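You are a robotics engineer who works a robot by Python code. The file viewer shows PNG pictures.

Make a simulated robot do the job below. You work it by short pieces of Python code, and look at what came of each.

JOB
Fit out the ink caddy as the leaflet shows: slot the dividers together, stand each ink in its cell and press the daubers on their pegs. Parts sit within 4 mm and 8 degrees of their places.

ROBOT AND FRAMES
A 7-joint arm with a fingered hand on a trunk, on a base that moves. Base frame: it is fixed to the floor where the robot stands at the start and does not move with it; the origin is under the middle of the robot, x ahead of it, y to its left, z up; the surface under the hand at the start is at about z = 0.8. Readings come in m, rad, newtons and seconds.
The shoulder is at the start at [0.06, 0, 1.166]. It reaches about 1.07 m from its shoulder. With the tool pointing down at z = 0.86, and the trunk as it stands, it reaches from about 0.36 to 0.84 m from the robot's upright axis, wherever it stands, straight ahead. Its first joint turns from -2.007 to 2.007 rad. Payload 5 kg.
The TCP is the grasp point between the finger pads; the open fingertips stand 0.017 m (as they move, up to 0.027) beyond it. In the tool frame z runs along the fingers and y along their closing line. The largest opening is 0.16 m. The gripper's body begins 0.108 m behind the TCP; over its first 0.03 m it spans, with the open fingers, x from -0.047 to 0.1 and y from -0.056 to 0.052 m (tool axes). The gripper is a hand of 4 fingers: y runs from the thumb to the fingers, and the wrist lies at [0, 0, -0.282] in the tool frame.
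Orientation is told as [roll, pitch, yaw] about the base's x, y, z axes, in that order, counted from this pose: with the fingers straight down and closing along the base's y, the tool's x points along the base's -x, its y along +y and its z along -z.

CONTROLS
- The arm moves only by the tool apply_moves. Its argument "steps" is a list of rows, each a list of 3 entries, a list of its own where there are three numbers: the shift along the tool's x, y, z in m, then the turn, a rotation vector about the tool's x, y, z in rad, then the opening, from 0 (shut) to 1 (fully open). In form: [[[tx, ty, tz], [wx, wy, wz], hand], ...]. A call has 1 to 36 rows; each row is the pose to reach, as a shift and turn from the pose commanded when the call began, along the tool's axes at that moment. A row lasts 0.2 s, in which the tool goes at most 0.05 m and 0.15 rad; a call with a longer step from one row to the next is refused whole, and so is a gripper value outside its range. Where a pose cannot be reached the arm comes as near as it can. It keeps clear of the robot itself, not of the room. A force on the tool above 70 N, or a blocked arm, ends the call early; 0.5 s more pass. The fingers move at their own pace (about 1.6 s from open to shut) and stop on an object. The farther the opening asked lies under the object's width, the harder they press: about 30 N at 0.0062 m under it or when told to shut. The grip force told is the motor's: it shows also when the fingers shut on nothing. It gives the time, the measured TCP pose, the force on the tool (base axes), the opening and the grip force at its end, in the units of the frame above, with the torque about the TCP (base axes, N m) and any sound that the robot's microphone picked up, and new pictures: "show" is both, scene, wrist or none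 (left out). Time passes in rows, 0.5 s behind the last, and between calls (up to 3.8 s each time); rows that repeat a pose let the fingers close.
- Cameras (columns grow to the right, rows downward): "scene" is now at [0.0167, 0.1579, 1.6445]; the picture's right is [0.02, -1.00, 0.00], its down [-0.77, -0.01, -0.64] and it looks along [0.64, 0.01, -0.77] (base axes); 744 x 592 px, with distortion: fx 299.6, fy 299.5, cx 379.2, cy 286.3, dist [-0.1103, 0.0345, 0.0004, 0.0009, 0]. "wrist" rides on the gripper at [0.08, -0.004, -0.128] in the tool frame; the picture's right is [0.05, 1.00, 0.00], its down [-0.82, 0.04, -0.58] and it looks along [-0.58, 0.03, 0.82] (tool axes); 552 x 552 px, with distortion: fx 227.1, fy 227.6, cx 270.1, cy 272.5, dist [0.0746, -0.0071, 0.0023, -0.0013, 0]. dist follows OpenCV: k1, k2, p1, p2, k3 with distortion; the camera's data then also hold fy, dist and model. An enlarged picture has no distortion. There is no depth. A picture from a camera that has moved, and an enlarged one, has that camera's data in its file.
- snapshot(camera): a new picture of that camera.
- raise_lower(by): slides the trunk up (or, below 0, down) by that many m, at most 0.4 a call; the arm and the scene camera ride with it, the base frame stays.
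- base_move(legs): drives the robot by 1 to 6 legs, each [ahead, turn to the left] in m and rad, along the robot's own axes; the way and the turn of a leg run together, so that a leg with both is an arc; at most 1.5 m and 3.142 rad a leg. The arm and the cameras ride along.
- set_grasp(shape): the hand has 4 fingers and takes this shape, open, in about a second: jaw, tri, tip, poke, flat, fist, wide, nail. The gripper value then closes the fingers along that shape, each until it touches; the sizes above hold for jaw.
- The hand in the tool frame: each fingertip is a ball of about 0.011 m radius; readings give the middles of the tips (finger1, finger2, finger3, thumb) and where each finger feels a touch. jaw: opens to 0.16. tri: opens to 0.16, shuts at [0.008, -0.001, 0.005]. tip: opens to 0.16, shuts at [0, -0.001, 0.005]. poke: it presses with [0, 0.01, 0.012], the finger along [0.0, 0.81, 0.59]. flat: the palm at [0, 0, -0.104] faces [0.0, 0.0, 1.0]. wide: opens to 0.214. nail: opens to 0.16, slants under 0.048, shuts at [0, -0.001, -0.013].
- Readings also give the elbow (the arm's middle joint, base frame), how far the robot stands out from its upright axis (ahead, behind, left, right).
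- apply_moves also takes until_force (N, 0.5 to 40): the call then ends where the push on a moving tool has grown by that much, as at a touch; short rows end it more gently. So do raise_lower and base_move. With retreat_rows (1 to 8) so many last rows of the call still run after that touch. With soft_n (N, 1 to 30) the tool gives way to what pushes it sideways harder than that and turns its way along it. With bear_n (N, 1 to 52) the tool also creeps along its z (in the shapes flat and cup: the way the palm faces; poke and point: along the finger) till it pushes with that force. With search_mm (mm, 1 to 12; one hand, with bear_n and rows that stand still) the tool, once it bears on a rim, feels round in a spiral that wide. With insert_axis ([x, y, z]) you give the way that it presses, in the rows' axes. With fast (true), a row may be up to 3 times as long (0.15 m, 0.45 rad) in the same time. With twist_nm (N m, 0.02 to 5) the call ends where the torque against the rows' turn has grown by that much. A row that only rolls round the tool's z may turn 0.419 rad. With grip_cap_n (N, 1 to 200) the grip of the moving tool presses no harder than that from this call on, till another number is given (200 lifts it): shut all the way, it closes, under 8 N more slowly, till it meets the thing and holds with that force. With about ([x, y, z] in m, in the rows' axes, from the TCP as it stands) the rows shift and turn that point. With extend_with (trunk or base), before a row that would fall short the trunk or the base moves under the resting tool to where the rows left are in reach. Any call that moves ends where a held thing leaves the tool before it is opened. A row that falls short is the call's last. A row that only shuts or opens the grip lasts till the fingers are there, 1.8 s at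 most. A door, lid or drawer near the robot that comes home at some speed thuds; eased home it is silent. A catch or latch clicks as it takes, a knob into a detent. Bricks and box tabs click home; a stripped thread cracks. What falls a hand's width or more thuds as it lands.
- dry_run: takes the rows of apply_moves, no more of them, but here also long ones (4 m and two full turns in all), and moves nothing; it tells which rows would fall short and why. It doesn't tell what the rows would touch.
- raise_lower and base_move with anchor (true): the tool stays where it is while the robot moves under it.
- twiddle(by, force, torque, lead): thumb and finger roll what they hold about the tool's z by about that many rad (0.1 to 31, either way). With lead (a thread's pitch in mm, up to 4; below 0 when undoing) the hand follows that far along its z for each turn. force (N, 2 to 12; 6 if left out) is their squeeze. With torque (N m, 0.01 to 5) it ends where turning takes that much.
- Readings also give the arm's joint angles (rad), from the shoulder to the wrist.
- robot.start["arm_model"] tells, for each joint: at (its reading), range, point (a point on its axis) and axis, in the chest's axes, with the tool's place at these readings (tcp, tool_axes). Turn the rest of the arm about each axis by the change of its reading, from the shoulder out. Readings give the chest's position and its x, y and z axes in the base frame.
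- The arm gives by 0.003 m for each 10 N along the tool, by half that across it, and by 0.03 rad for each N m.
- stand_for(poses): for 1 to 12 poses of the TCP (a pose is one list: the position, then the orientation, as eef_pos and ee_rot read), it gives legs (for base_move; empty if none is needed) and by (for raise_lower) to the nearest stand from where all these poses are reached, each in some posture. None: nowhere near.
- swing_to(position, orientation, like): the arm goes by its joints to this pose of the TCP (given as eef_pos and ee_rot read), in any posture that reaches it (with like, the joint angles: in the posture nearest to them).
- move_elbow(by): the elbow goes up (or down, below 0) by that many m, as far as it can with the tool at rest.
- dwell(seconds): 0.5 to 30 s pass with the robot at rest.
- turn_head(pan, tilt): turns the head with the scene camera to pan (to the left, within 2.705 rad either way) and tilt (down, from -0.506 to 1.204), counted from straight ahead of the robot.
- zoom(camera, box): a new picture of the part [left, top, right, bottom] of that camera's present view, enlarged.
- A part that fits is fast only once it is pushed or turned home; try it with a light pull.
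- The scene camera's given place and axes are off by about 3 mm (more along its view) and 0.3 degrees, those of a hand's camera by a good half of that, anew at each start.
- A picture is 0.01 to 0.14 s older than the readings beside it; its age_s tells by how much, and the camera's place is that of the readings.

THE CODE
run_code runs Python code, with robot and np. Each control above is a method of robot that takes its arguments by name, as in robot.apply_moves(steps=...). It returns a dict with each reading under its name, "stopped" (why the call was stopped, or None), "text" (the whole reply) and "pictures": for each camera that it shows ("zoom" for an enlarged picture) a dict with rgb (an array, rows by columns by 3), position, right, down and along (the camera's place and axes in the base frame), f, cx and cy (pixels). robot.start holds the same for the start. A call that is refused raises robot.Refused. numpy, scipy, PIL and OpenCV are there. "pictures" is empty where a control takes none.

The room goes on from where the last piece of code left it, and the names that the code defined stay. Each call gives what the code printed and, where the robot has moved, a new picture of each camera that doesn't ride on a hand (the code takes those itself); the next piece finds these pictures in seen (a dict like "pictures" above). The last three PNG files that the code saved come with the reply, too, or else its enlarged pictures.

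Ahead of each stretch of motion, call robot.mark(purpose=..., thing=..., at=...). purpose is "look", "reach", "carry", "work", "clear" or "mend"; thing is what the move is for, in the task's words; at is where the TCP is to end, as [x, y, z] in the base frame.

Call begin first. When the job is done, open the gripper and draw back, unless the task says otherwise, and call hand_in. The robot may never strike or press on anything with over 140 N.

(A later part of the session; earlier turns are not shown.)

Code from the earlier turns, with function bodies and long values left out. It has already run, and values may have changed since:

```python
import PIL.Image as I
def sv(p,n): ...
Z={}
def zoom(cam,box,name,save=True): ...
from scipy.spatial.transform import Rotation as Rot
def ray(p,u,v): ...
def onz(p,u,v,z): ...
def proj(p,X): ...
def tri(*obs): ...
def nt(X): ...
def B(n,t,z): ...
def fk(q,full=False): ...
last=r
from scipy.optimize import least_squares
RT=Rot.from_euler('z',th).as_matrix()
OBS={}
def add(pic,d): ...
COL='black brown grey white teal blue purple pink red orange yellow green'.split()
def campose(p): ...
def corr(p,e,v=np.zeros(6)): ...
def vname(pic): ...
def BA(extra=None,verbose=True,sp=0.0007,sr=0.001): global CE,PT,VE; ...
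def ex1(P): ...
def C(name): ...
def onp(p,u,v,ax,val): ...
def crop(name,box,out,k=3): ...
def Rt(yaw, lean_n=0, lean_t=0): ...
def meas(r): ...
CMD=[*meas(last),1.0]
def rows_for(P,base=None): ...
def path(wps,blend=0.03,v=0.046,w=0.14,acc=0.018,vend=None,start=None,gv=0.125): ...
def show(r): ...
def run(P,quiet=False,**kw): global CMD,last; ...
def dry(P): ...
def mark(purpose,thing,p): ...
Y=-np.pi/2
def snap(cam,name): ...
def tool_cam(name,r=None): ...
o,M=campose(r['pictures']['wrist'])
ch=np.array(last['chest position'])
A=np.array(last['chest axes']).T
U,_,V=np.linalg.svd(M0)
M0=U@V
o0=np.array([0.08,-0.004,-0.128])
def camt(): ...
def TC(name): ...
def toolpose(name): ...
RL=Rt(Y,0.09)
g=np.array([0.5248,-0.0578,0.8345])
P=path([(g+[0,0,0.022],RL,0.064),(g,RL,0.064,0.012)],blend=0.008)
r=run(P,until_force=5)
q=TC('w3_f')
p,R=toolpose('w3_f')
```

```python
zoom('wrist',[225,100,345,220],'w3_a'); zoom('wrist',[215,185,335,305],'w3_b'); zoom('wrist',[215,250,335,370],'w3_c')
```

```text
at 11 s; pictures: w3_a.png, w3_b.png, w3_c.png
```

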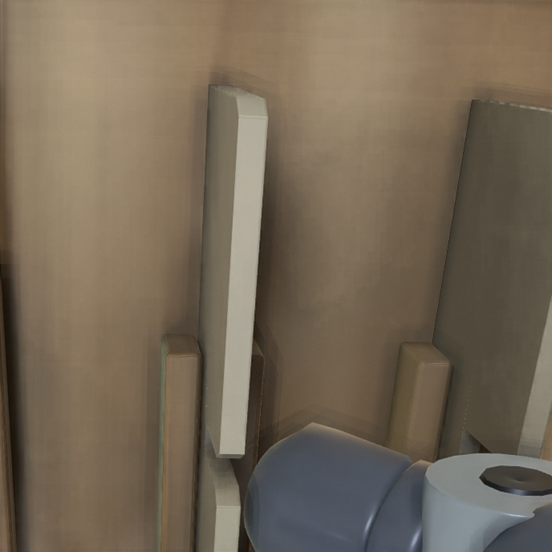

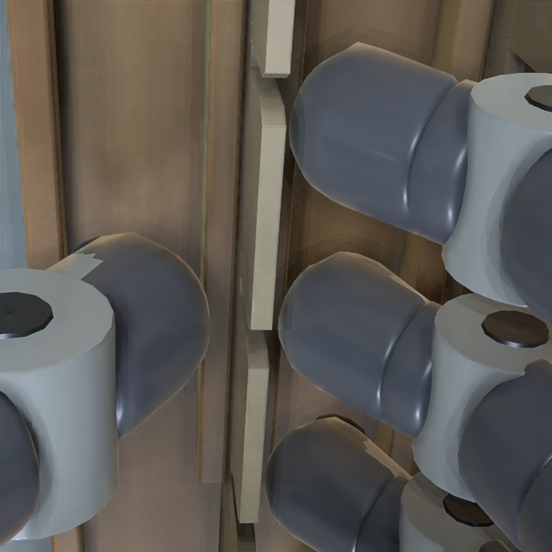

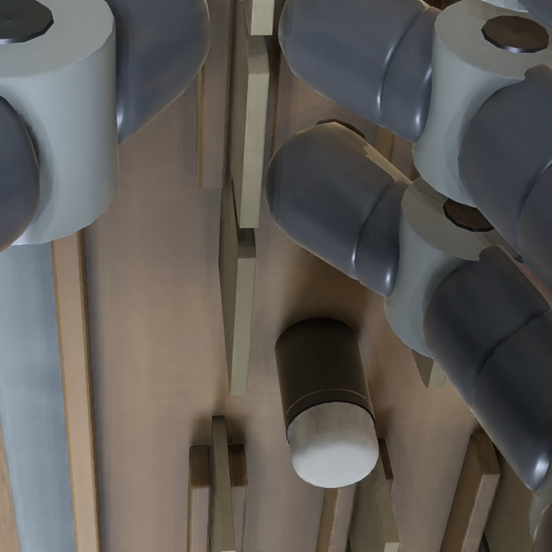

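```python
def fitline(obs,cam=TC,pitch=0.036,init=(0,0,0)):
    # obs: (pic,index,u,v) on the middle of the top face; unknown: centre, yaw, pitch angle, half-gap, half-length
    def pts(x):
        d=np.array([1,x[3],x[4]]); d/=np.linalg.norm(d); h,L=x[5],x[6]
        s=[L,pitch+h,pitch-h,h,-h,-pitch+h,-pitch-h,-L]
        return x[:3]+np.outer(s,d)
    def res(x):
        Pp=pts(x); return np.concatenate([proj(cam(p),Pp[i])[0]-(u,v) for p,i,u,v in obs])
    s=least_squares(res,np.r_[init,0,0,0.003,0.074],x_scale=0.001); return s.x,s.fun
x,f=fitline([('w3_a',0,253,116.5),('w3_a',1,231,454.5),('w3_a',2,227.5,506),('w3_b',1,277,73.5),('w3_b',2,273,125.5),('w3_b',3,261.5,330),('w3_b',4,258.5,368.5),('w3_b',5,248.5,522),('w3_c',5,249.5,228),('w3_c',6,246,257.5),('w3_c',7,239,394)])
print(x,f)
def ballfit(pic,uvs,c0,r=None):
    q=TC(pic)
    def res(x):
        out=[]
        for uv in uvs:
            o,d=ray(q,*uv); v=np.array([c0[0],x[0],x[1]])-o; out.append(np.linalg.norm(v-(v@d)*d)-(r or x[2]))
        return np.array(out)*1000
    s=least_squares(res,[c0[1],c0[2],0.011],x_scale=0.001); return s.x,np.abs(s.fun).max()
print(ballfit('w3_b',[(330,55),(303,82),(290,120),(295,160),(315,186),(335,198)],(0.03,0.015,0.006)))
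print(ballfit('w3_b',[(315,262),(291,285),(279,320),(284,352),(305,378),(322,390)],(0,0.015,0.006)))
print(ballfit('w3_c',[(300,131),(278,152),(267,185),(272,215),(295,240)],(-0.03,0.015,0.006)))
print(ballfit('w3_b',[(160,243),(190,265),(205,293),(209,325),(199,360),(180,383)],(0,-0.017,0.004)))
```

```text
[ 0.0013  0.0008 -0.0017 -0.0022 -0.0056  0.0032  0.0734] [-0.5745 -0.0022  0.2557 -0.3674  0.4889  0.234  -0.0892  0.0566  0.6502  0.0591 -0.6756  0.1173 -0.083   0.0119  0.2511  0.6728 -0.6454 -0.4195  1.006
 -0.4368 -0.5846  0.0738]
(array([0.0137, 0.0104, 0.0104]), np.float64(0.13688881770231204))
(array([0.0145, 0.0085, 0.0107]), np.float64(0.14061050372576356))
(array([0.0143, 0.0075, 0.0106]), np.float64(0.1452632208875596))
(array([-0.0189,  0.0071,  0.0123]), np.float64(0.07355044520283675))
at 11 s; pictures: none, as the robot has not moved
```

```python
r=run([(CMD[0],CMD[1],0.0)]*2,grip_cap_n=14)
zoom('wrist',[225,100,345,220],'w4_a'); zoom('wrist',[215,185,335,305],'w4_b'); zoom('wrist',[215,250,335,370],'w4_c')
```

```text
t=12.0 stop=None pos=[ 0.5259 -0.06    0.8383] d_cmd(mm)=[ 1.7345 -0.782  -1.1   ] drot(mrad)=[0. 0. 0.] F=[ 0.6679  0.0621 -0.4   ] T=[-0.0243  0.0202  0.01  ] w=0.0003 gf=13.7
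    mean force: [-0.01, 0.24, 0.9] | fingertips: [[0.0301, 0.01, 0.0059], [-0.0001, 0.0107, 0.0055], [-0.0298, 0.0101, 0.006], [-0.0003, -0.0117, 0.0033]] | touch: [[0.0299, 0.0008, 0.0048], [0.0, 0.0009, 0.0064], [-0.0303, 0.001, 0.0062], [0.0001, -0.0022, 0.0039]] | joint angles: [-0.45, 0.44, -0.129, 2.529, 0.218, 0.115, 0.061] | joints allow a turn about the tool's z of: [4.189, -4.363] | trunk travel left (down, up): [-0.775, 0.215]
at 12 s; pictures: scene, w4_a.png, w4_b.png, w4_c.png
```

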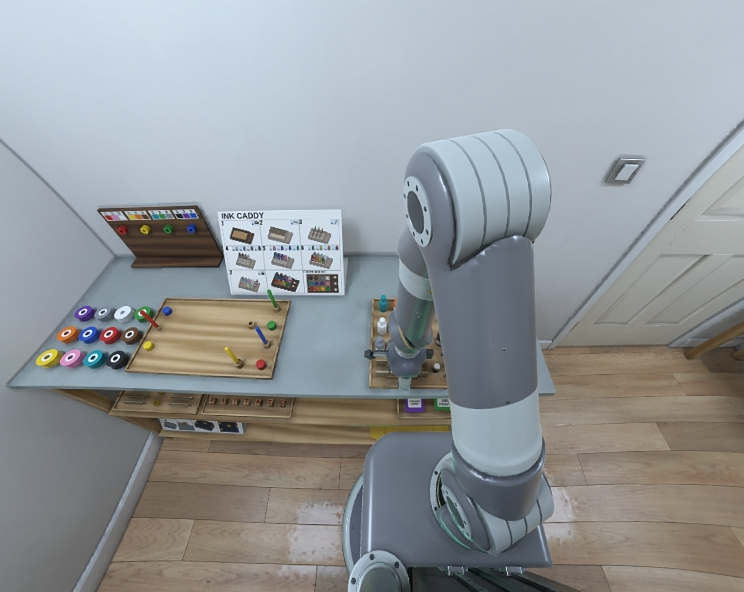

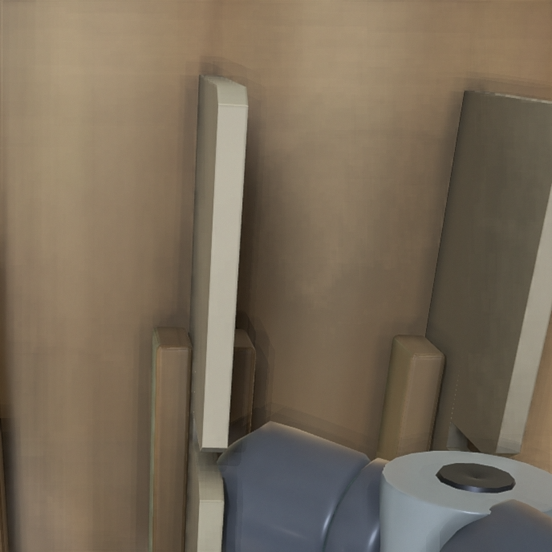

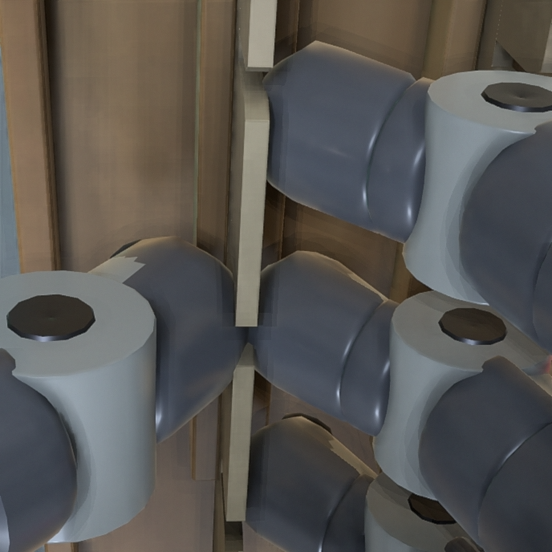

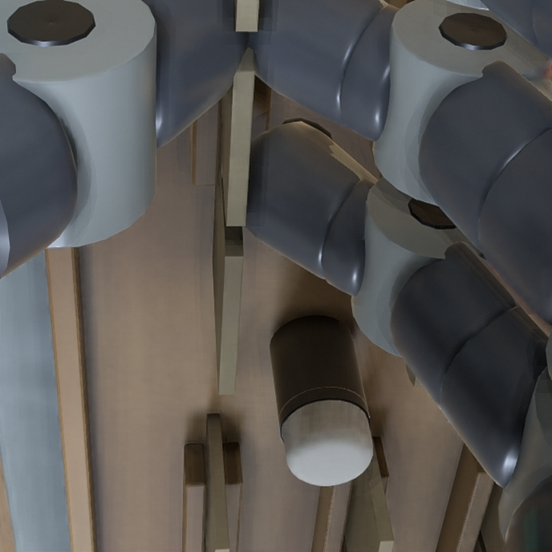

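```python
p0=CMD[0].copy(); CMD[1]=RL.copy()
h=np.array([0.9535,-0.2012,0.873])
mark('carry','long divider',h-[0,0,0.033])
P=path([(p0+[0,0,0.025],RL,0,0.012),(p0+[0.003,0,0.105],RL,0),((0.90,-0.195,0.935),RL,0),(h+[0,0,0.025],RL,0),(h,RL,0,0.015)],blend=0.025)
print(len(P)); r=run(P)
snap('wrist','w5_full'); zoom('wrist',[215,90,335,210],'w5_a'); zoom('wrist',[205,260,325,380],'w5_c')
```

```text
17
t=15.9 stop=None pos=[ 0.9537 -0.1996  0.8762] d_cmd(mm)=[0.2039 1.5541 3.2   ] drot(mrad)=[ 0.9989 -1.0011 -2.2042] F=[-0.0776  0.3521  1.    ] T=[-0.0352 -0.0078 -0.01  ] w=0.0 gf=14.0
    fingertips: [[0.0297, 0.009, 0.0064], [0.0003, 0.0095, 0.0061], [-0.0298, 0.0101, 0.006], [0.0003, -0.011, 0.0031]] | touch: [[0.0303, 0.0014, 0.0049], [-0.0008, 0.0008, 0.0048], [-0.0294, 0.001, 0.0054], [-0.0001, -0.0025, 0.0044]] | joint angles: [-0.073, 1.086, -0.272, 1.019, -0.016, 1.147, -0.515] | joints allow a turn about the tool's z of: [4.014, -2.793] | trunk travel left (down, up): [-0.775, 0.215]
at 16 s; pictures: scene, w5_full.png, w5_a.png, w5_c.png
```

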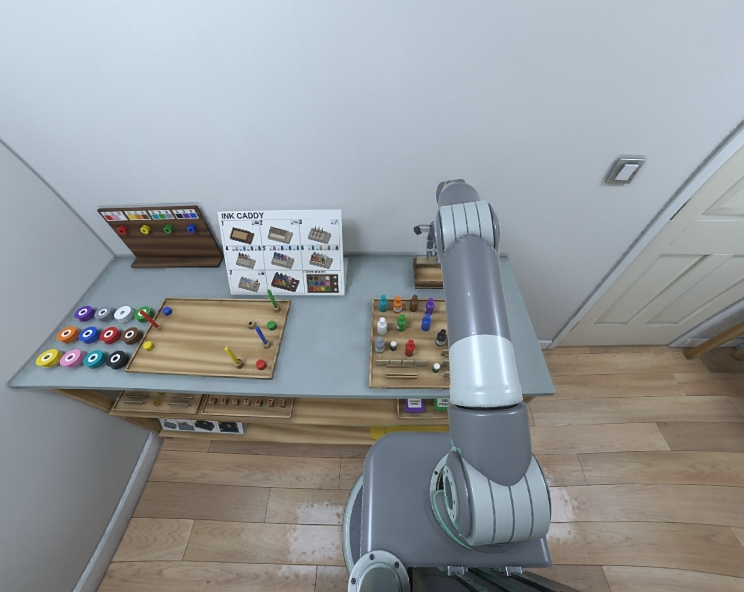

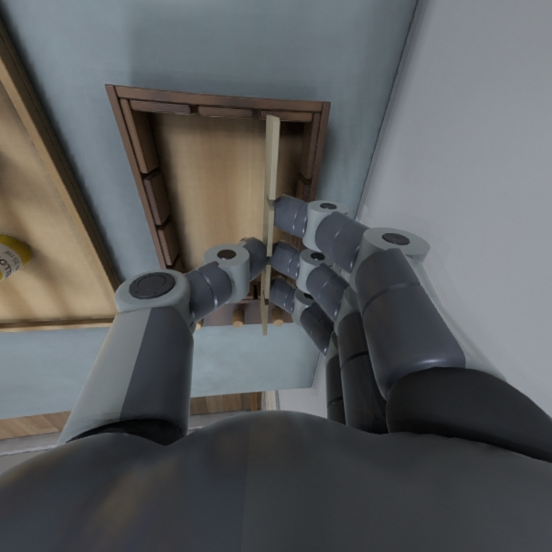

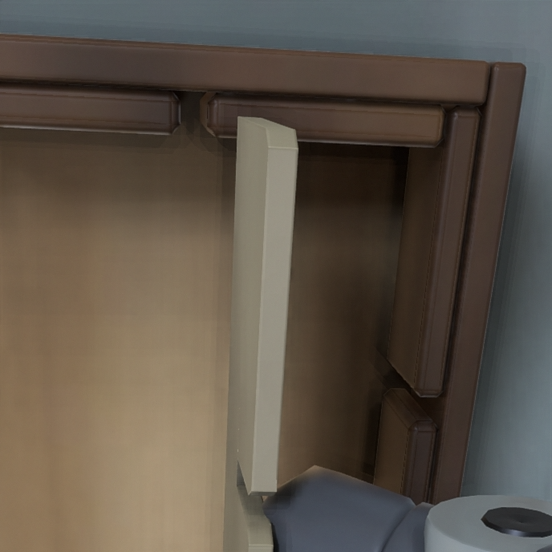

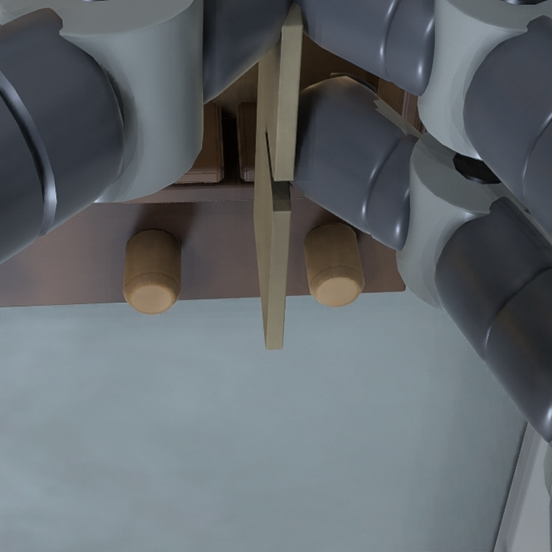

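```python
zoom('wrist',[95,70,215,190],'w5_d'); zoom('wrist',[140,215,260,335],'w5_e')
zoom('scene',[405,222,475,298],'s5_c')
```

```text
at 16 s; pictures: w5_d.png, w5_e.png, s5_c.png
```

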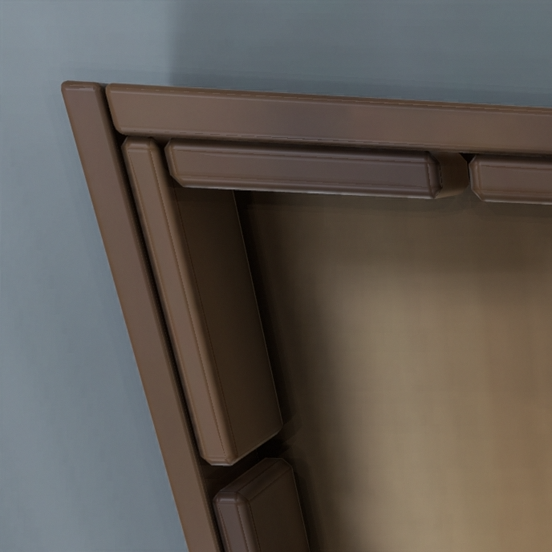

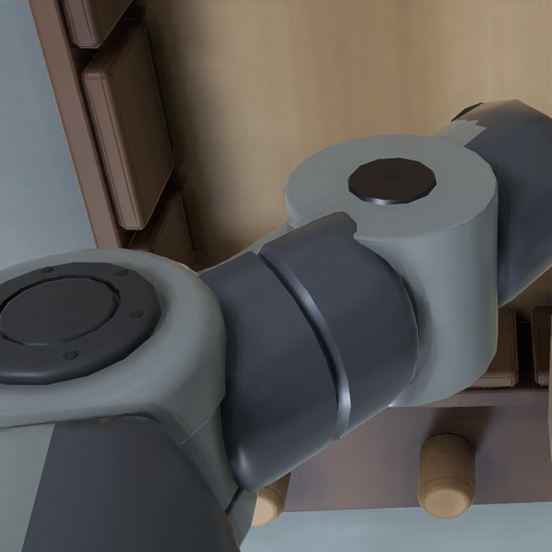

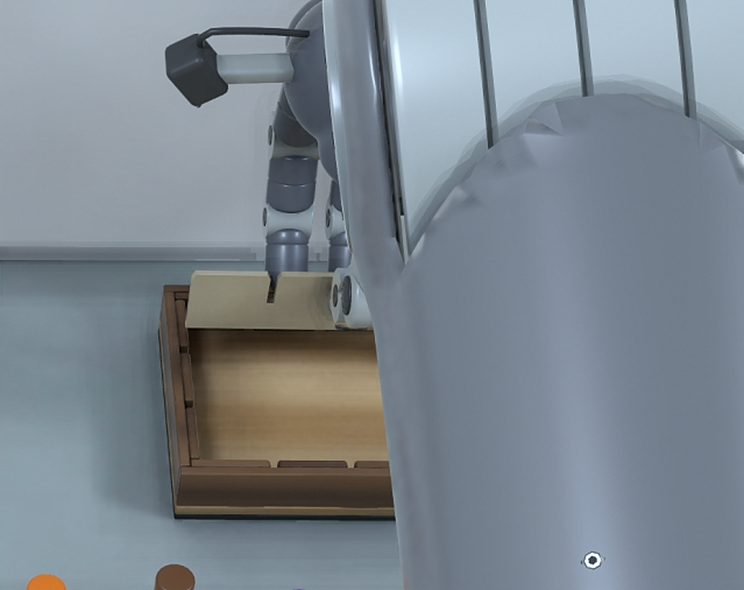

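```python
add('w5_d',dict(cFL=(61,81),gLF=(452,153)))
add('w5_a',dict(cBL=(526,64),gLB=(193,92)))
add('w5_c',dict(pM=(151,298),pB=(338,291),gRB=(231.5,184)))
add('s5_c',dict(cBL=(163,285),cFL=(179,476)))
add('w2_a',dict(a0=(219.5,72),a1=(206,353),b0=(489,92),b1=(443,368)))
add('w2_b',dict(a5=(230,196),a6=(228,224),a7=(222.5,357)))
add('w3_a',dict(a0=(253,116.5),a1=(231,454.5)))
add('w3_c',dict(a5=(249.5,228),a6=(246,257.5),a7=(239,394)))
def cad_pts(c):
    cx,cy,ya,z,A,Bn,wt,p,pt,pp,pz=c; R=Rot.from_euler('z',ya).as_matrix(); o=np.array([cx,cy,z])
    d=dict(cFL=(-Bn,A,0),cBL=(Bn,A,0),cBR=(Bn,-A,0),cFR=(-Bn,-A,0),gLF=(-p/2,A-wt,0),gLB=(p/2,A-wt,0),gRB=(p/2,-A+wt,0),gRF=(-p/2,-A+wt,0),pF=(-pp,-pt,pz),pM=(0,-pt,pz),pB=(pp,-pt,pz))
    return {k:o+R@np.array(v) for k,v in d.items()}
def fitcad(P):
    global CAD
    ks=[k for k in cad_pts(np.ones(11)) if k in P]
    X=np.array([P[k] for k in ks]); c=CAD.copy()
    for it in range(2):
        f=lambda c:np.array([cad_pts(c)[k] for k in ks]).ravel()
        f0=f(c); J=np.array([(f(c+1e-6*e)-f0)/1e-6 for e in np.eye(11)]).T
        c=c+np.linalg.lstsq(J,X.ravel()-f0,rcond=None)[0]
    return c,X.ravel()-f(c)
CAD=np.array([0.935,-0.2012,0.005,0.829,0.0815,0.063,0.005,0.036,0.1045,0.0425,0.0064])
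BALLS=[('w3_b',[(330,55),(303,82),(290,120),(295,160),(315,186),(335,198)],(0.03,0.0149,0.0059),0.011),
 ('w3_b',[(315,262),(291,285),(279,320),(284,352),(305,378),(322,390)],(0,0.0153,0.0061),0.011),
 ('w3_c',[(300,131),(278,152),(267,185),(272,215),(295,240)],(-0.03,0.0146,0.0061),0.011),
 ('w3_b',[(160,243),(190,265),(205,293),(209,325),(199,360),(180,383)],(0,-0.0176,0.0035),0.012)]
def BA2(sp=0.0008,sr=0.0015):
    global PT,CE,VE,CAD
    cn=list(cad_pts(CAD)); names=sorted({k for _,k in OBS}-set(cn)); views=sorted({vname(p) for p,_ in OBS})
    x0=[]
    for k in names:
        ob=[(C(p),*uv) for (p,kk),uv in OBS.items() if kk==k]
        x0+=list(PT[k]) if k in PT else list(onz(*ob[0],0.84))
    N=3*len(names); x0=np.r_[x0,CE['s'],CE['w'],CAD,np.concatenate([VE.get(v,np.zeros(6)) for v in views])]
    pics=sorted({p for p,_ in OBS})
    G={p:([k for (pp,k) in OBS if pp==p],np.array([uv for (pp,k),uv in OBS.items() if pp==p],float)) for p in pics}
    def unpack(x):
        P={k:x[3*i:3*i+3] for i,k in enumerate(names)}; P.update(cad_pts(x[N+12:N+23]))
        return P,{'s':x[N:N+6],'w':x[N+6:N+12]},x[N+12:N+23],dict(zip(views,x[N+23:].reshape(-1,6)))
    def res(x):
        P,ce,cad,ve=unpack(x); out=[]
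        for p in pics:
            q=corr(Z[p],ce[p[0]],ve[vname(p)]); out.append(((proj(q,[P[k] for k in G[p][0]])-G[p][1])/1.3).ravel())
        out+=[ce['s']/np.array([.003,.003,.005,.005,.005,.005]),ce['w']/np.array([.0017,.0017,.003,.003,.003,.003])]+[v/np.array([sp]*3+[sr]*3) for v in ve.values()]
        for grp in (COL,[k for k in names if k[0] in 'LS' or (k[0] in 'ab' and k[1].isdigit())]):
            z=np.array([P[k][2] for k in grp]); out.append((z-z.mean())/0.0003)
        out.append([(P[k][0]-P['L1l'][0])/0.0004 for k in ('a0','a1')]+[(P[k][0]-P['L1r'][0])/0.0004 for k in ('a5','a6','a7')]+[(P['b0'][0]-P['L2l'][0])/0.0004,(P['a0'][1]+P['a7'][1]-P['L1l'][1]-P['L1r'][1])/0.001,(cad[7]-0.036)/0.0002])
        o=o0+M0@ce['w'][:3]; M=M0@Rot.from_rotvec(ce['w'][3:]).as_matrix()
        for pic,uvs,c,rr in BALLS:
            p=Z[pic]; uv=np.array(uvs,float); d=np.c_[(uv[:,0]-p['cx'])/p['f'],(uv[:,1]-p['cy'])/p['f'],np.ones(len(uv))]@M.T; d/=np.linalg.norm(d,axis=1)[:,None]
            v=np.array(c)-o; out.append((np.linalg.norm(v-(d@v)[:,None]*d,axis=1)-rr)/0.001)
        return np.concatenate(out)
    s=least_squares(res,x0,loss='soft_l1',f_scale=2,x_scale=0.001)
    PT,CE,CAD,VE=unpack(s.x)
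    print('cost',s.cost,'n',len(s.fun)); print({k:v*1000 for k,v in CE.items()}); print('CAD',CAD)
    for k,v in VE.items(): print(k,v*1000)
    for (p,k),uv in OBS.items():
        e=proj(C(p),PT[k])[0]-uv
        if np.abs(e).max()>3: print('res',p,k,e)
BA2()
for k in ('L1l','L1r','L2l','L2r','a0','a7','b0','red','teal','S1l','S1r'): print(k,PT[k])
print(camt()[0], toolpose('w5_a')[0], toolpose('w3_a')[0])
```

```text
cost 39.99319322058575 n 390
{'s': array([-0.1648, -4.4769,  2.9437,  2.0451, -1.0831, -3.318 ]), 'w': array([0.3897, 0.5483, 0.4209, 1.3047, 1.0183, 0.1231])}
CAD [ 0.9276 -0.1966  0.0077  0.8352  0.08    0.0616  0.0049  0.0358  0.1035  0.042   0.0054]
s0 [ 0.4299  0.0124 -0.1759 -0.3569  0.1666  0.6871]
s1 [-0.3011 -0.0531  0.239   0.585   0.0343 -0.374 ]
s5 [ 0.1562 -0.0936  0.0459 -0.289  -0.2436 -0.0186]
w0 [-0.1975  0.767   0.1992  0.0378 -1.0473  1.5399]
w1 [-0.7787  0.0147  0.0306  0.3318  1.5156 -0.1128]
w2 [ 0.2965  0.1858 -0.14    0.2105 -0.1692  0.2477]
w3 [ 0.0942 -0.2737  0.3086 -0.2821 -0.0582 -0.0997]
w5 [ 0.2384 -0.5113 -0.5254  0.3561  0.1974 -0.8836]
L1l [0.5259 0.015  0.8435]
L1r [ 0.5261 -0.1319  0.8434]
L2l [0.5606 0.0152 0.8434]
L2r [ 0.5608 -0.1318  0.8434]
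a0 [0.5259 0.0146 0.8435]
a7 [ 0.5261 -0.1313  0.8434]
b0 [0.5606 0.0144 0.8435]
red [ 0.6033 -0.0838  0.8777]
teal [ 0.7675 -0.0022  0.8777]
S1l [ 0.526  -0.1809  0.8435]
S1r [ 0.526  -0.2948  0.8434]
[ 0.0793 -0.0036 -0.128 ] [ 0.9525 -0.1995  0.8765] [ 0.5249 -0.0589  0.8404]
at 16 s; pictures: none, as the robot has not moved
```

```python
from PIL import ImageDraw
def overlay(name,segs,out,cam=None,box=None,k=2,cols=None):
    q=cam or C(name); im=I.fromarray(Z[name]['rgb']); box=box or (0,0,im.width,im.height)
    im=im.crop(box); im=im.resize((im.width*k,im.height*k),I.BICUBIC); d=ImageDraw.Draw(im)
    for i,sg in enumerate(segs):
        col=cols[i] if cols else (0,255,0); sg=np.array(sg,float)
        pts=np.concatenate([np.linspace(a,b,8) for a,b in zip(sg[:-1],sg[1:])])
        uv=(proj(q,pts)+0.5-np.array(box[:2]))*k-0.5; d.line([tuple(x) for x in uv],fill=col,width=1)
    im.save(out)
def cadT():
    return np.array([CAD[0],CAD[1],CAD[3]]),Rot.from_euler('z',CAD[2]).as_matrix()
def cad_segs(a=None,b=None):
    o,R=cadT(); A,Bn,wt,p=CAD[4:8]; a=a or A-wt; b=b or Bn-wt; S=[]
    for x,y in ((Bn,A),(b,a)): S.append([(-x,-y,0),(x,-y,0),(x,y,0),(-x,y,0),(-x,-y,0)])
    for s in (-1,1):
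        for c in (-p/2,p/2):
            for e in (-.002,.002): S.append([(c+e,s*a,0),(c+e,s*(a-0.005),0)])
        for c in (-p,0,p):
            for e in (-.002,.002): S.append([(s*b,c+e,0),(s*(b-0.005),c+e,0)])
    return [o+np.array(s)@R.T for s in S]
def div_corner(x,s,y,z):
    return x[:3]+Rot.from_rotvec(x[3:6]).apply([s,y,z])   # tool frame: s along x, y thickness, z down from the top
def fitdiv(obs,pitch=0.036,h=0.0032,L=0.0734,H=0.035,ch=0.002,x0=None):
    idx=[L,pitch+h,pitch-h,h,-h,-pitch+h,-pitch-h,-L]
    def P(x,k): return div_corner(x,idx[k],0,0) if isinstance(k,int) else div_corner(x,*k)
    s=least_squares(lambda x:np.concatenate([proj(TC(p),P(x,k))[0]-(u,v) for p,k,u,v in obs]),x0 if x0 is not None else np.zeros(6),x_scale=0.001)
    return s.x,s.fun
x5,f=fitdiv([('w5_a',0,283,148),('w5_a',1,264,491),('w5_a',2,261,546),('w5_c',5,284,180),('w5_c',6,282,211),('w5_c',7,275,349),('w5_a',(0.0754,-0.0015,0.035),237,117)])
print(x5,f)
def div_segs(x,name,Lh=0.0754,H=0.035):
    p,R=toolpose(name); S=[]
    for y in (-0.0015,0.0015): S.append([p+R@div_corner(x,s,y,z) for s,z in ((Lh,0),(Lh,H),(-Lh,H),(-Lh,0),(Lh,0))])
    return S
ds=div_segs(x5,'w5_a'); o,R=cadT()
print('divider corners in caddy frame (mm)'); print(((np.array(ds[0])+np.array(ds[1]))/2-o)@R*1000)
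cs=cad_segs()
for nm,out in (('w5_a','a.png'),('w5_c','b.png'),('w5_d','c.png')): overlay(nm,cs+ds,out,cols=[(0,255,0)]*len(cs)+[(255,0,0)]*2)
```

```text
[ 0.0008 -0.0002 -0.0026  0.1038 -0.0019 -0.0018] [-0.1639  2.0541 -0.0596  0.3047  0.0423 -2.3576  0.0538  0.8314  0.4086 -0.4572 -0.3052  0.8517  0.078  -1.3744]
divider corners in caddy frame (mm)
[[ 24.7567  73.0813  43.6164]
 [ 24.3552  72.978    8.6188]
 [ 23.5073 -77.8189   9.0734]
 [ 23.9088 -77.7157  44.071 ]
 [ 24.7567  73.0813  43.6164]]
at 16 s; pictures: a.png, b.png, c.png
```

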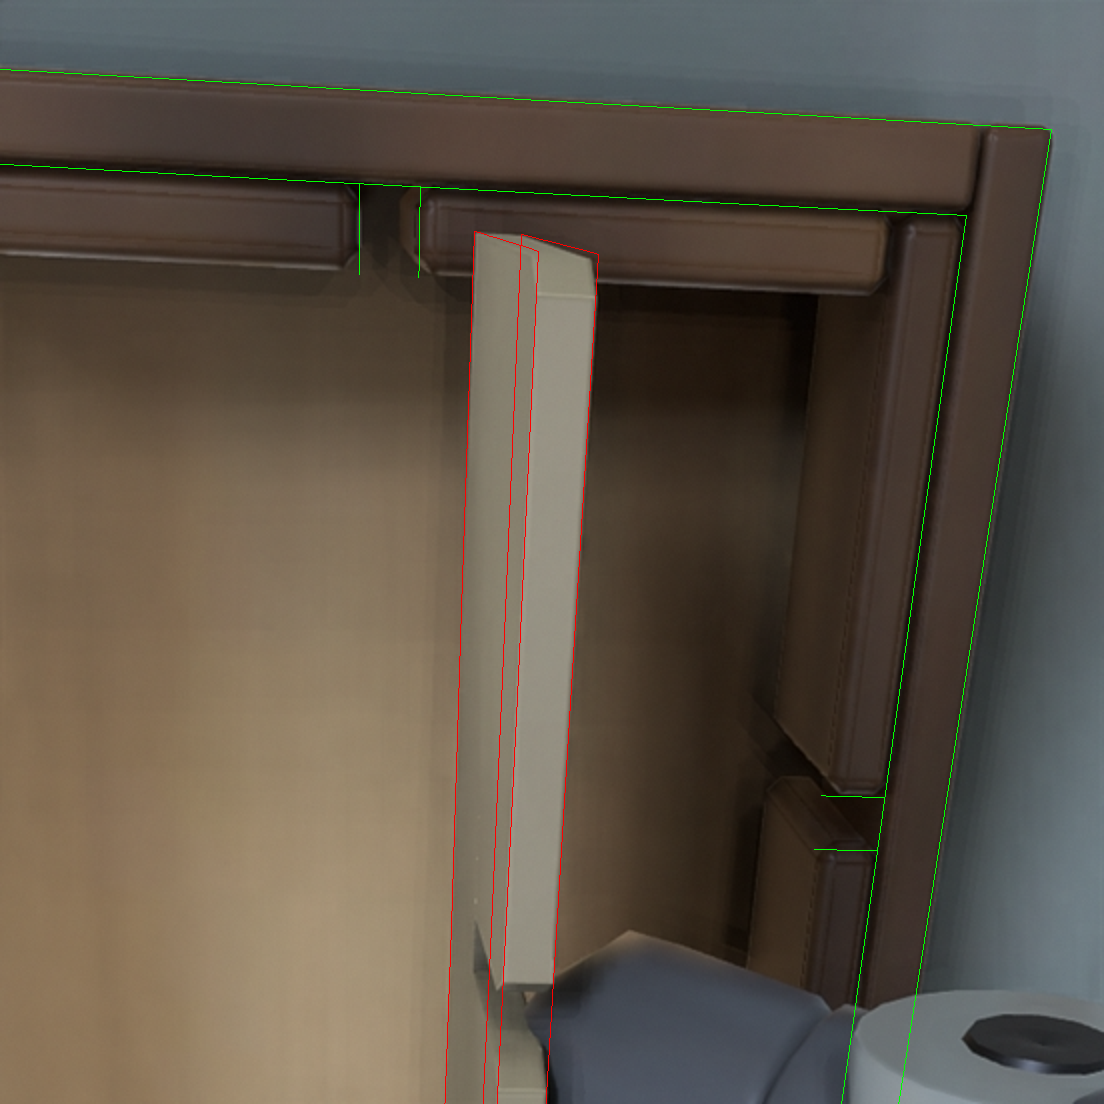

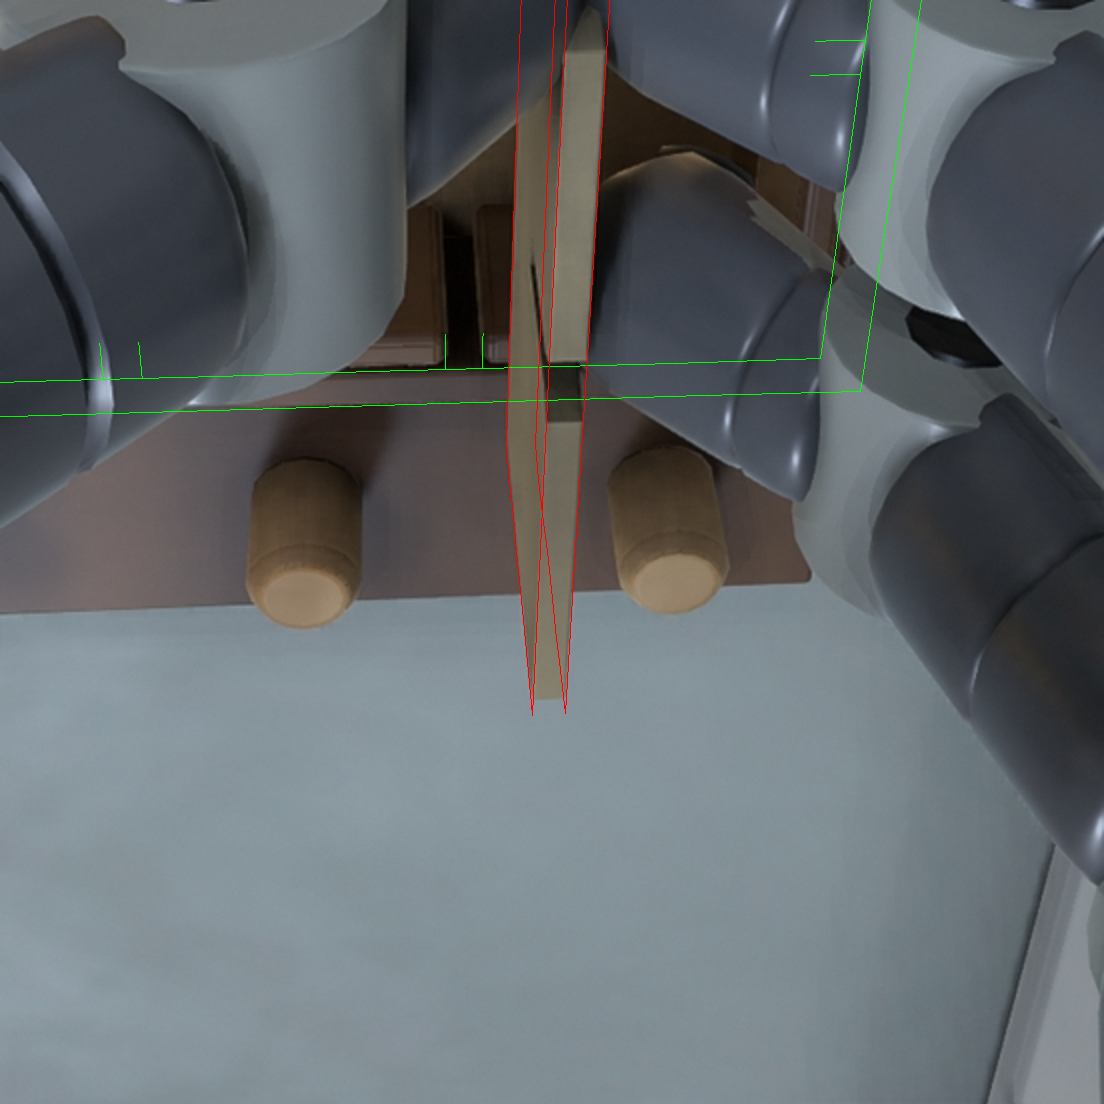

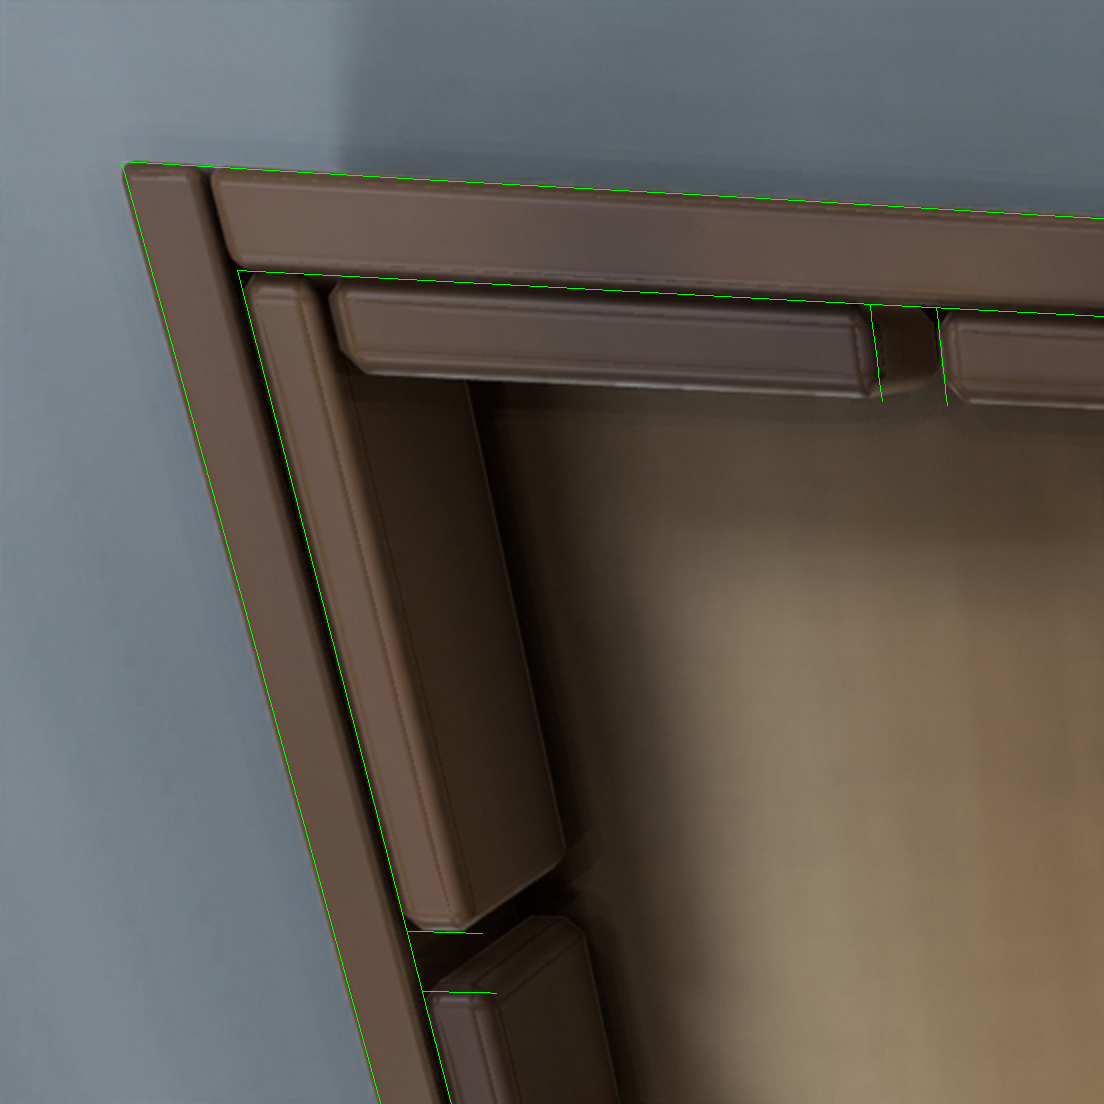

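```python
def shifted(d=(0,0,0),rv=(0,0,0),g=None,about=(0,0,0)):
    Rr=Rot.from_rotvec(rv).as_matrix(); a=np.array(about,float)
    return (CMD[0]+np.array(d)+a-Rr@a, Rr@CMD[1], CMD[2] if g is None else g)
P=path([shifted((-0.0060,0.0023,-0.0062),(0,-0.008,0.0056),about=(0,0,-0.032))],v=0.005)
r=run(P)
zoom('wrist',[225,85,317,177],'w6_a'); zoom('wrist',[215,265,307,357],'w6_c'); zoom('wrist',[95,65,215,185],'w6_d')
```

```text
t=16.7 stop=None pos=[ 0.9488 -0.1984  0.8691] d_cmd(mm)=[1.5825 0.5084 2.301 ] drot(mrad)=[ 1.0492 -3.9931  2.1944] F=[0.1295 0.0569 0.8   ] T=[ 0.0186 -0.0073  0.    ] w=0.0 gf=13.6
    fingertips: [[0.0297, 0.009, 0.0064], [0.0003, 0.0095, 0.0061], [-0.0298, 0.0101, 0.006], [0.0003, -0.011, 0.0031]] | touch: [[0.0309, 0.0012, 0.0054], [-0.0002, 0.0017, 0.0057], [-0.0293, 0.0008, 0.0052], [0.0006, -0.0021, 0.0038]] | joint angles: [-0.077, 1.072, -0.264, 1.068, 0.002, 1.093, -0.511] | joints allow a turn about the tool's z of: [4.014, -2.793] | trunk travel left (down, up): [-0.775, 0.215]
at 17 s; pictures: scene, w6_a.png, w6_c.png, w6_d.png
```

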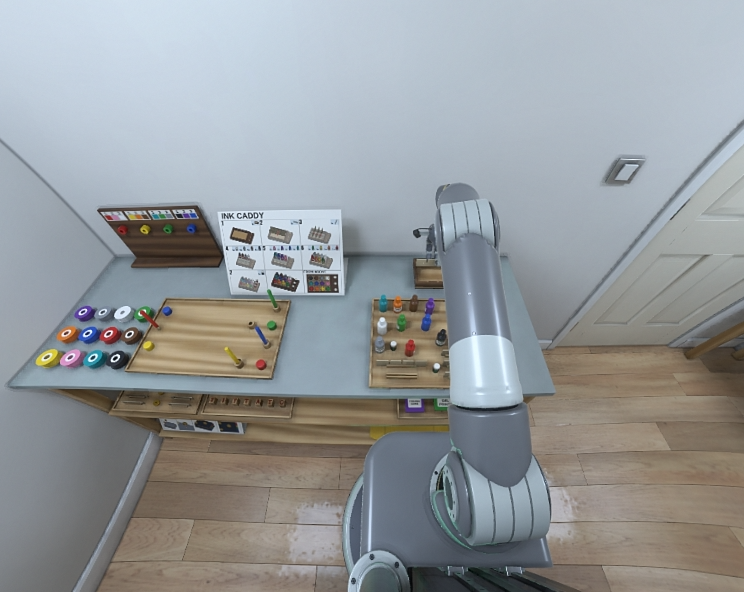

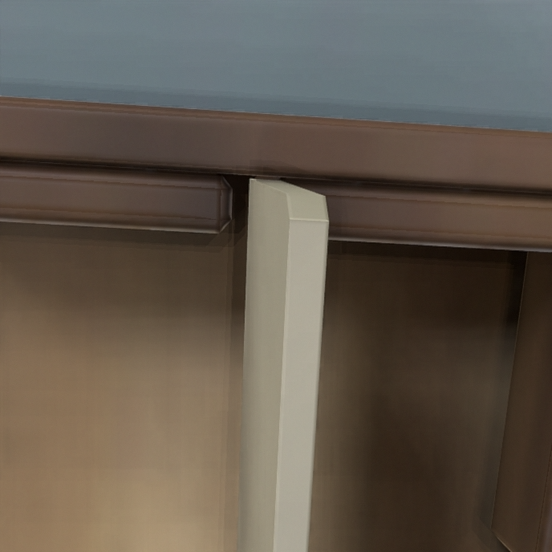

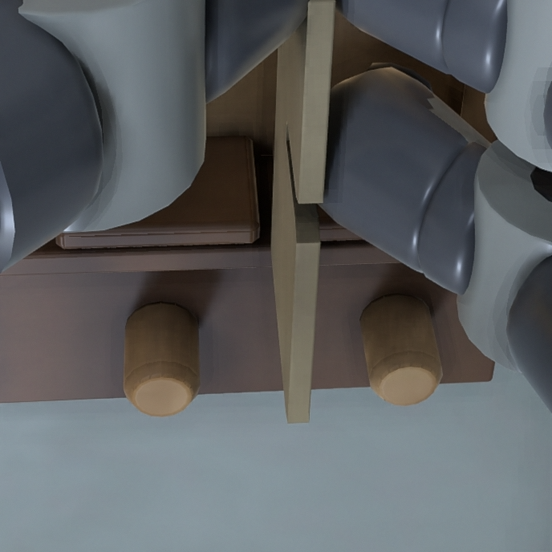

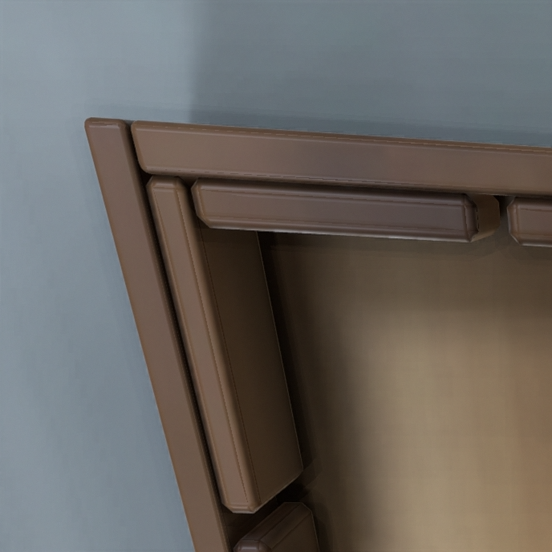

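```python
def cpt(x,y,z=0):
    o,R=cadT(); return o+R@np.array([x,y,z])
def loc(view,obs,sp=0.001,sr=0.002,sig=1.2):
    def res(v):
        return np.concatenate([(proj(corr(Z[p],CE[p[0]],v),PT[k] if isinstance(k,str) else k)[0]-(a,b))/sig for p,k,a,b in obs]+[v/np.array([sp]*3+[sr]*3)])
    s=least_squares(res,np.zeros(6),x_scale=0.001); VE[view]=s.x; print('view corr',s.x*1000,'res',s.fun[:-6]*sig)
aa=CAD[4]-CAD[6]
loc('w6',[('w6_d','cFL',84,117),('w6_d','gLF',489,194),('w6_c','pM',162,396),('w6_c','pB',408,386),('w6_a',cpt(0.0179-0.002,aa),232,176)])
def report(x,name,Lh=0.075):
    ds=div_segs(x,name,Lh); o,R=cadT(); print(((np.array(ds[0])+np.array(ds[1]))[:4]/2-o)@R*1000); return ds
ds=report(x5,'w6_a')
for nm,out in (('w6_a','a.png'),('w6_c','b.png')): overlay(nm,cs+ds,out,cols=[(0,255,0)]*len(cs)+[(255,0,0)]*2)
```

```text
view corr [-1.2125  0.1986 -0.0306  0.8162  1.3312  0.1293] res [-0.4732  0.1452  0.411   1.0773 -0.23    0.2351 -0.2023 -0.5075  0.1547 -0.8749]
[[ 18.9821  74.6986  36.352 ]
 [ 18.8953  74.6105   1.3522]
 [ 19.3007 -75.3885   1.7289]
 [ 19.3875 -75.3004  36.7287]]
at 17 s; pictures: a.png, b.png
```

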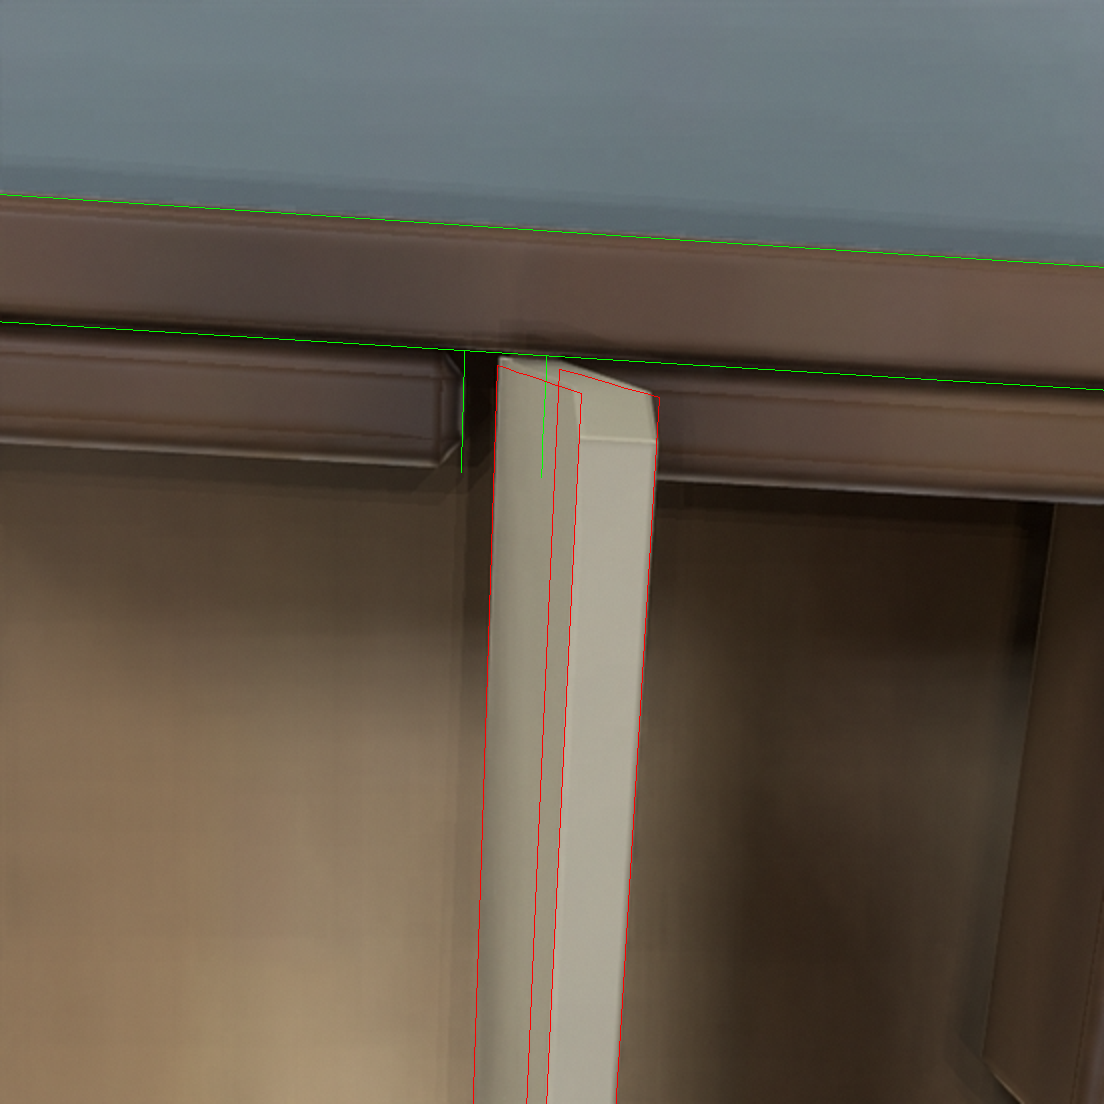

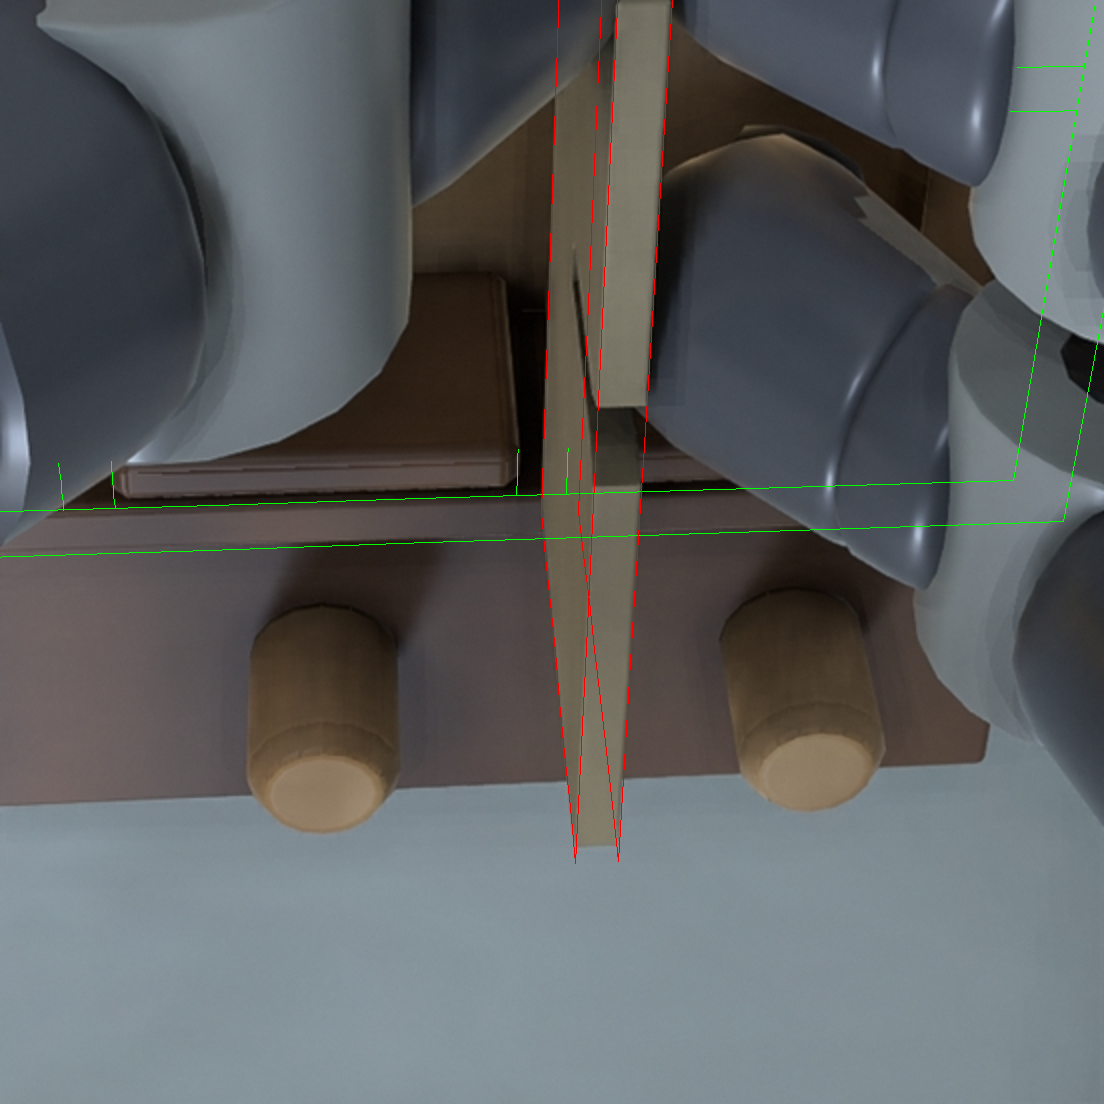

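```python
mark('work','long divider',CMD[0]+[0,0,-0.025])
P=[shifted((-0.0012,-0.0002,0)),shifted((-0.0012,-0.0002,-0.001))]+[shifted((-0.0012,-0.0002,-z)) for z in (0.003,0.006,0.010,0.014,0.018,0.021,0.023,0.025,0.027)]
r=run(P,until_force=4)
zoom('wrist',[215,75,335,195],'w7_a'); zoom('wrist',[205,260,325,380],'w7_c')
```

```text
t=18.5 stop=stopped in row 7: the force on the tool changed by as much as was asked; the commanded pose now lies on the row's line, as far along as the tool got pos=[ 0.9468 -0.2001  0.8594] d_cmd(mm)=[0. 0. 0.] drot(mrad)=[0. 0. 0.] F=[0.7146 1.0096 0.4   ] T=[-0.0388 -0.0171 -0.03  ] w=0.0 gf=14.1
    fingertips: [[0.0299, 0.0102, 0.0067], [0.0003, 0.0095, 0.0061], [-0.0303, 0.0094, 0.0062], [0.0003, -0.011, 0.0031]] | touch: [[0.03, 0.0003, 0.0043], [0.0005, 0.0015, 0.0044], [-0.0298, 0.0011, 0.0052], [0.0008, -0.0019, 0.0032]] | joint angles: [-0.077, 1.079, -0.262, 1.079, 0.007, 1.072, -0.506] | joints allow a turn about the tool's z of: [4.014, -2.793] | trunk travel left (down, up): [-0.775, 0.215] | stopped in row 7: the force on the tool changed by as much as was asked; the commanded pose now lies on the row's line, as far along as the tool got
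at 19 s; pictures: scene, w7_a.png, w7_c.png
```

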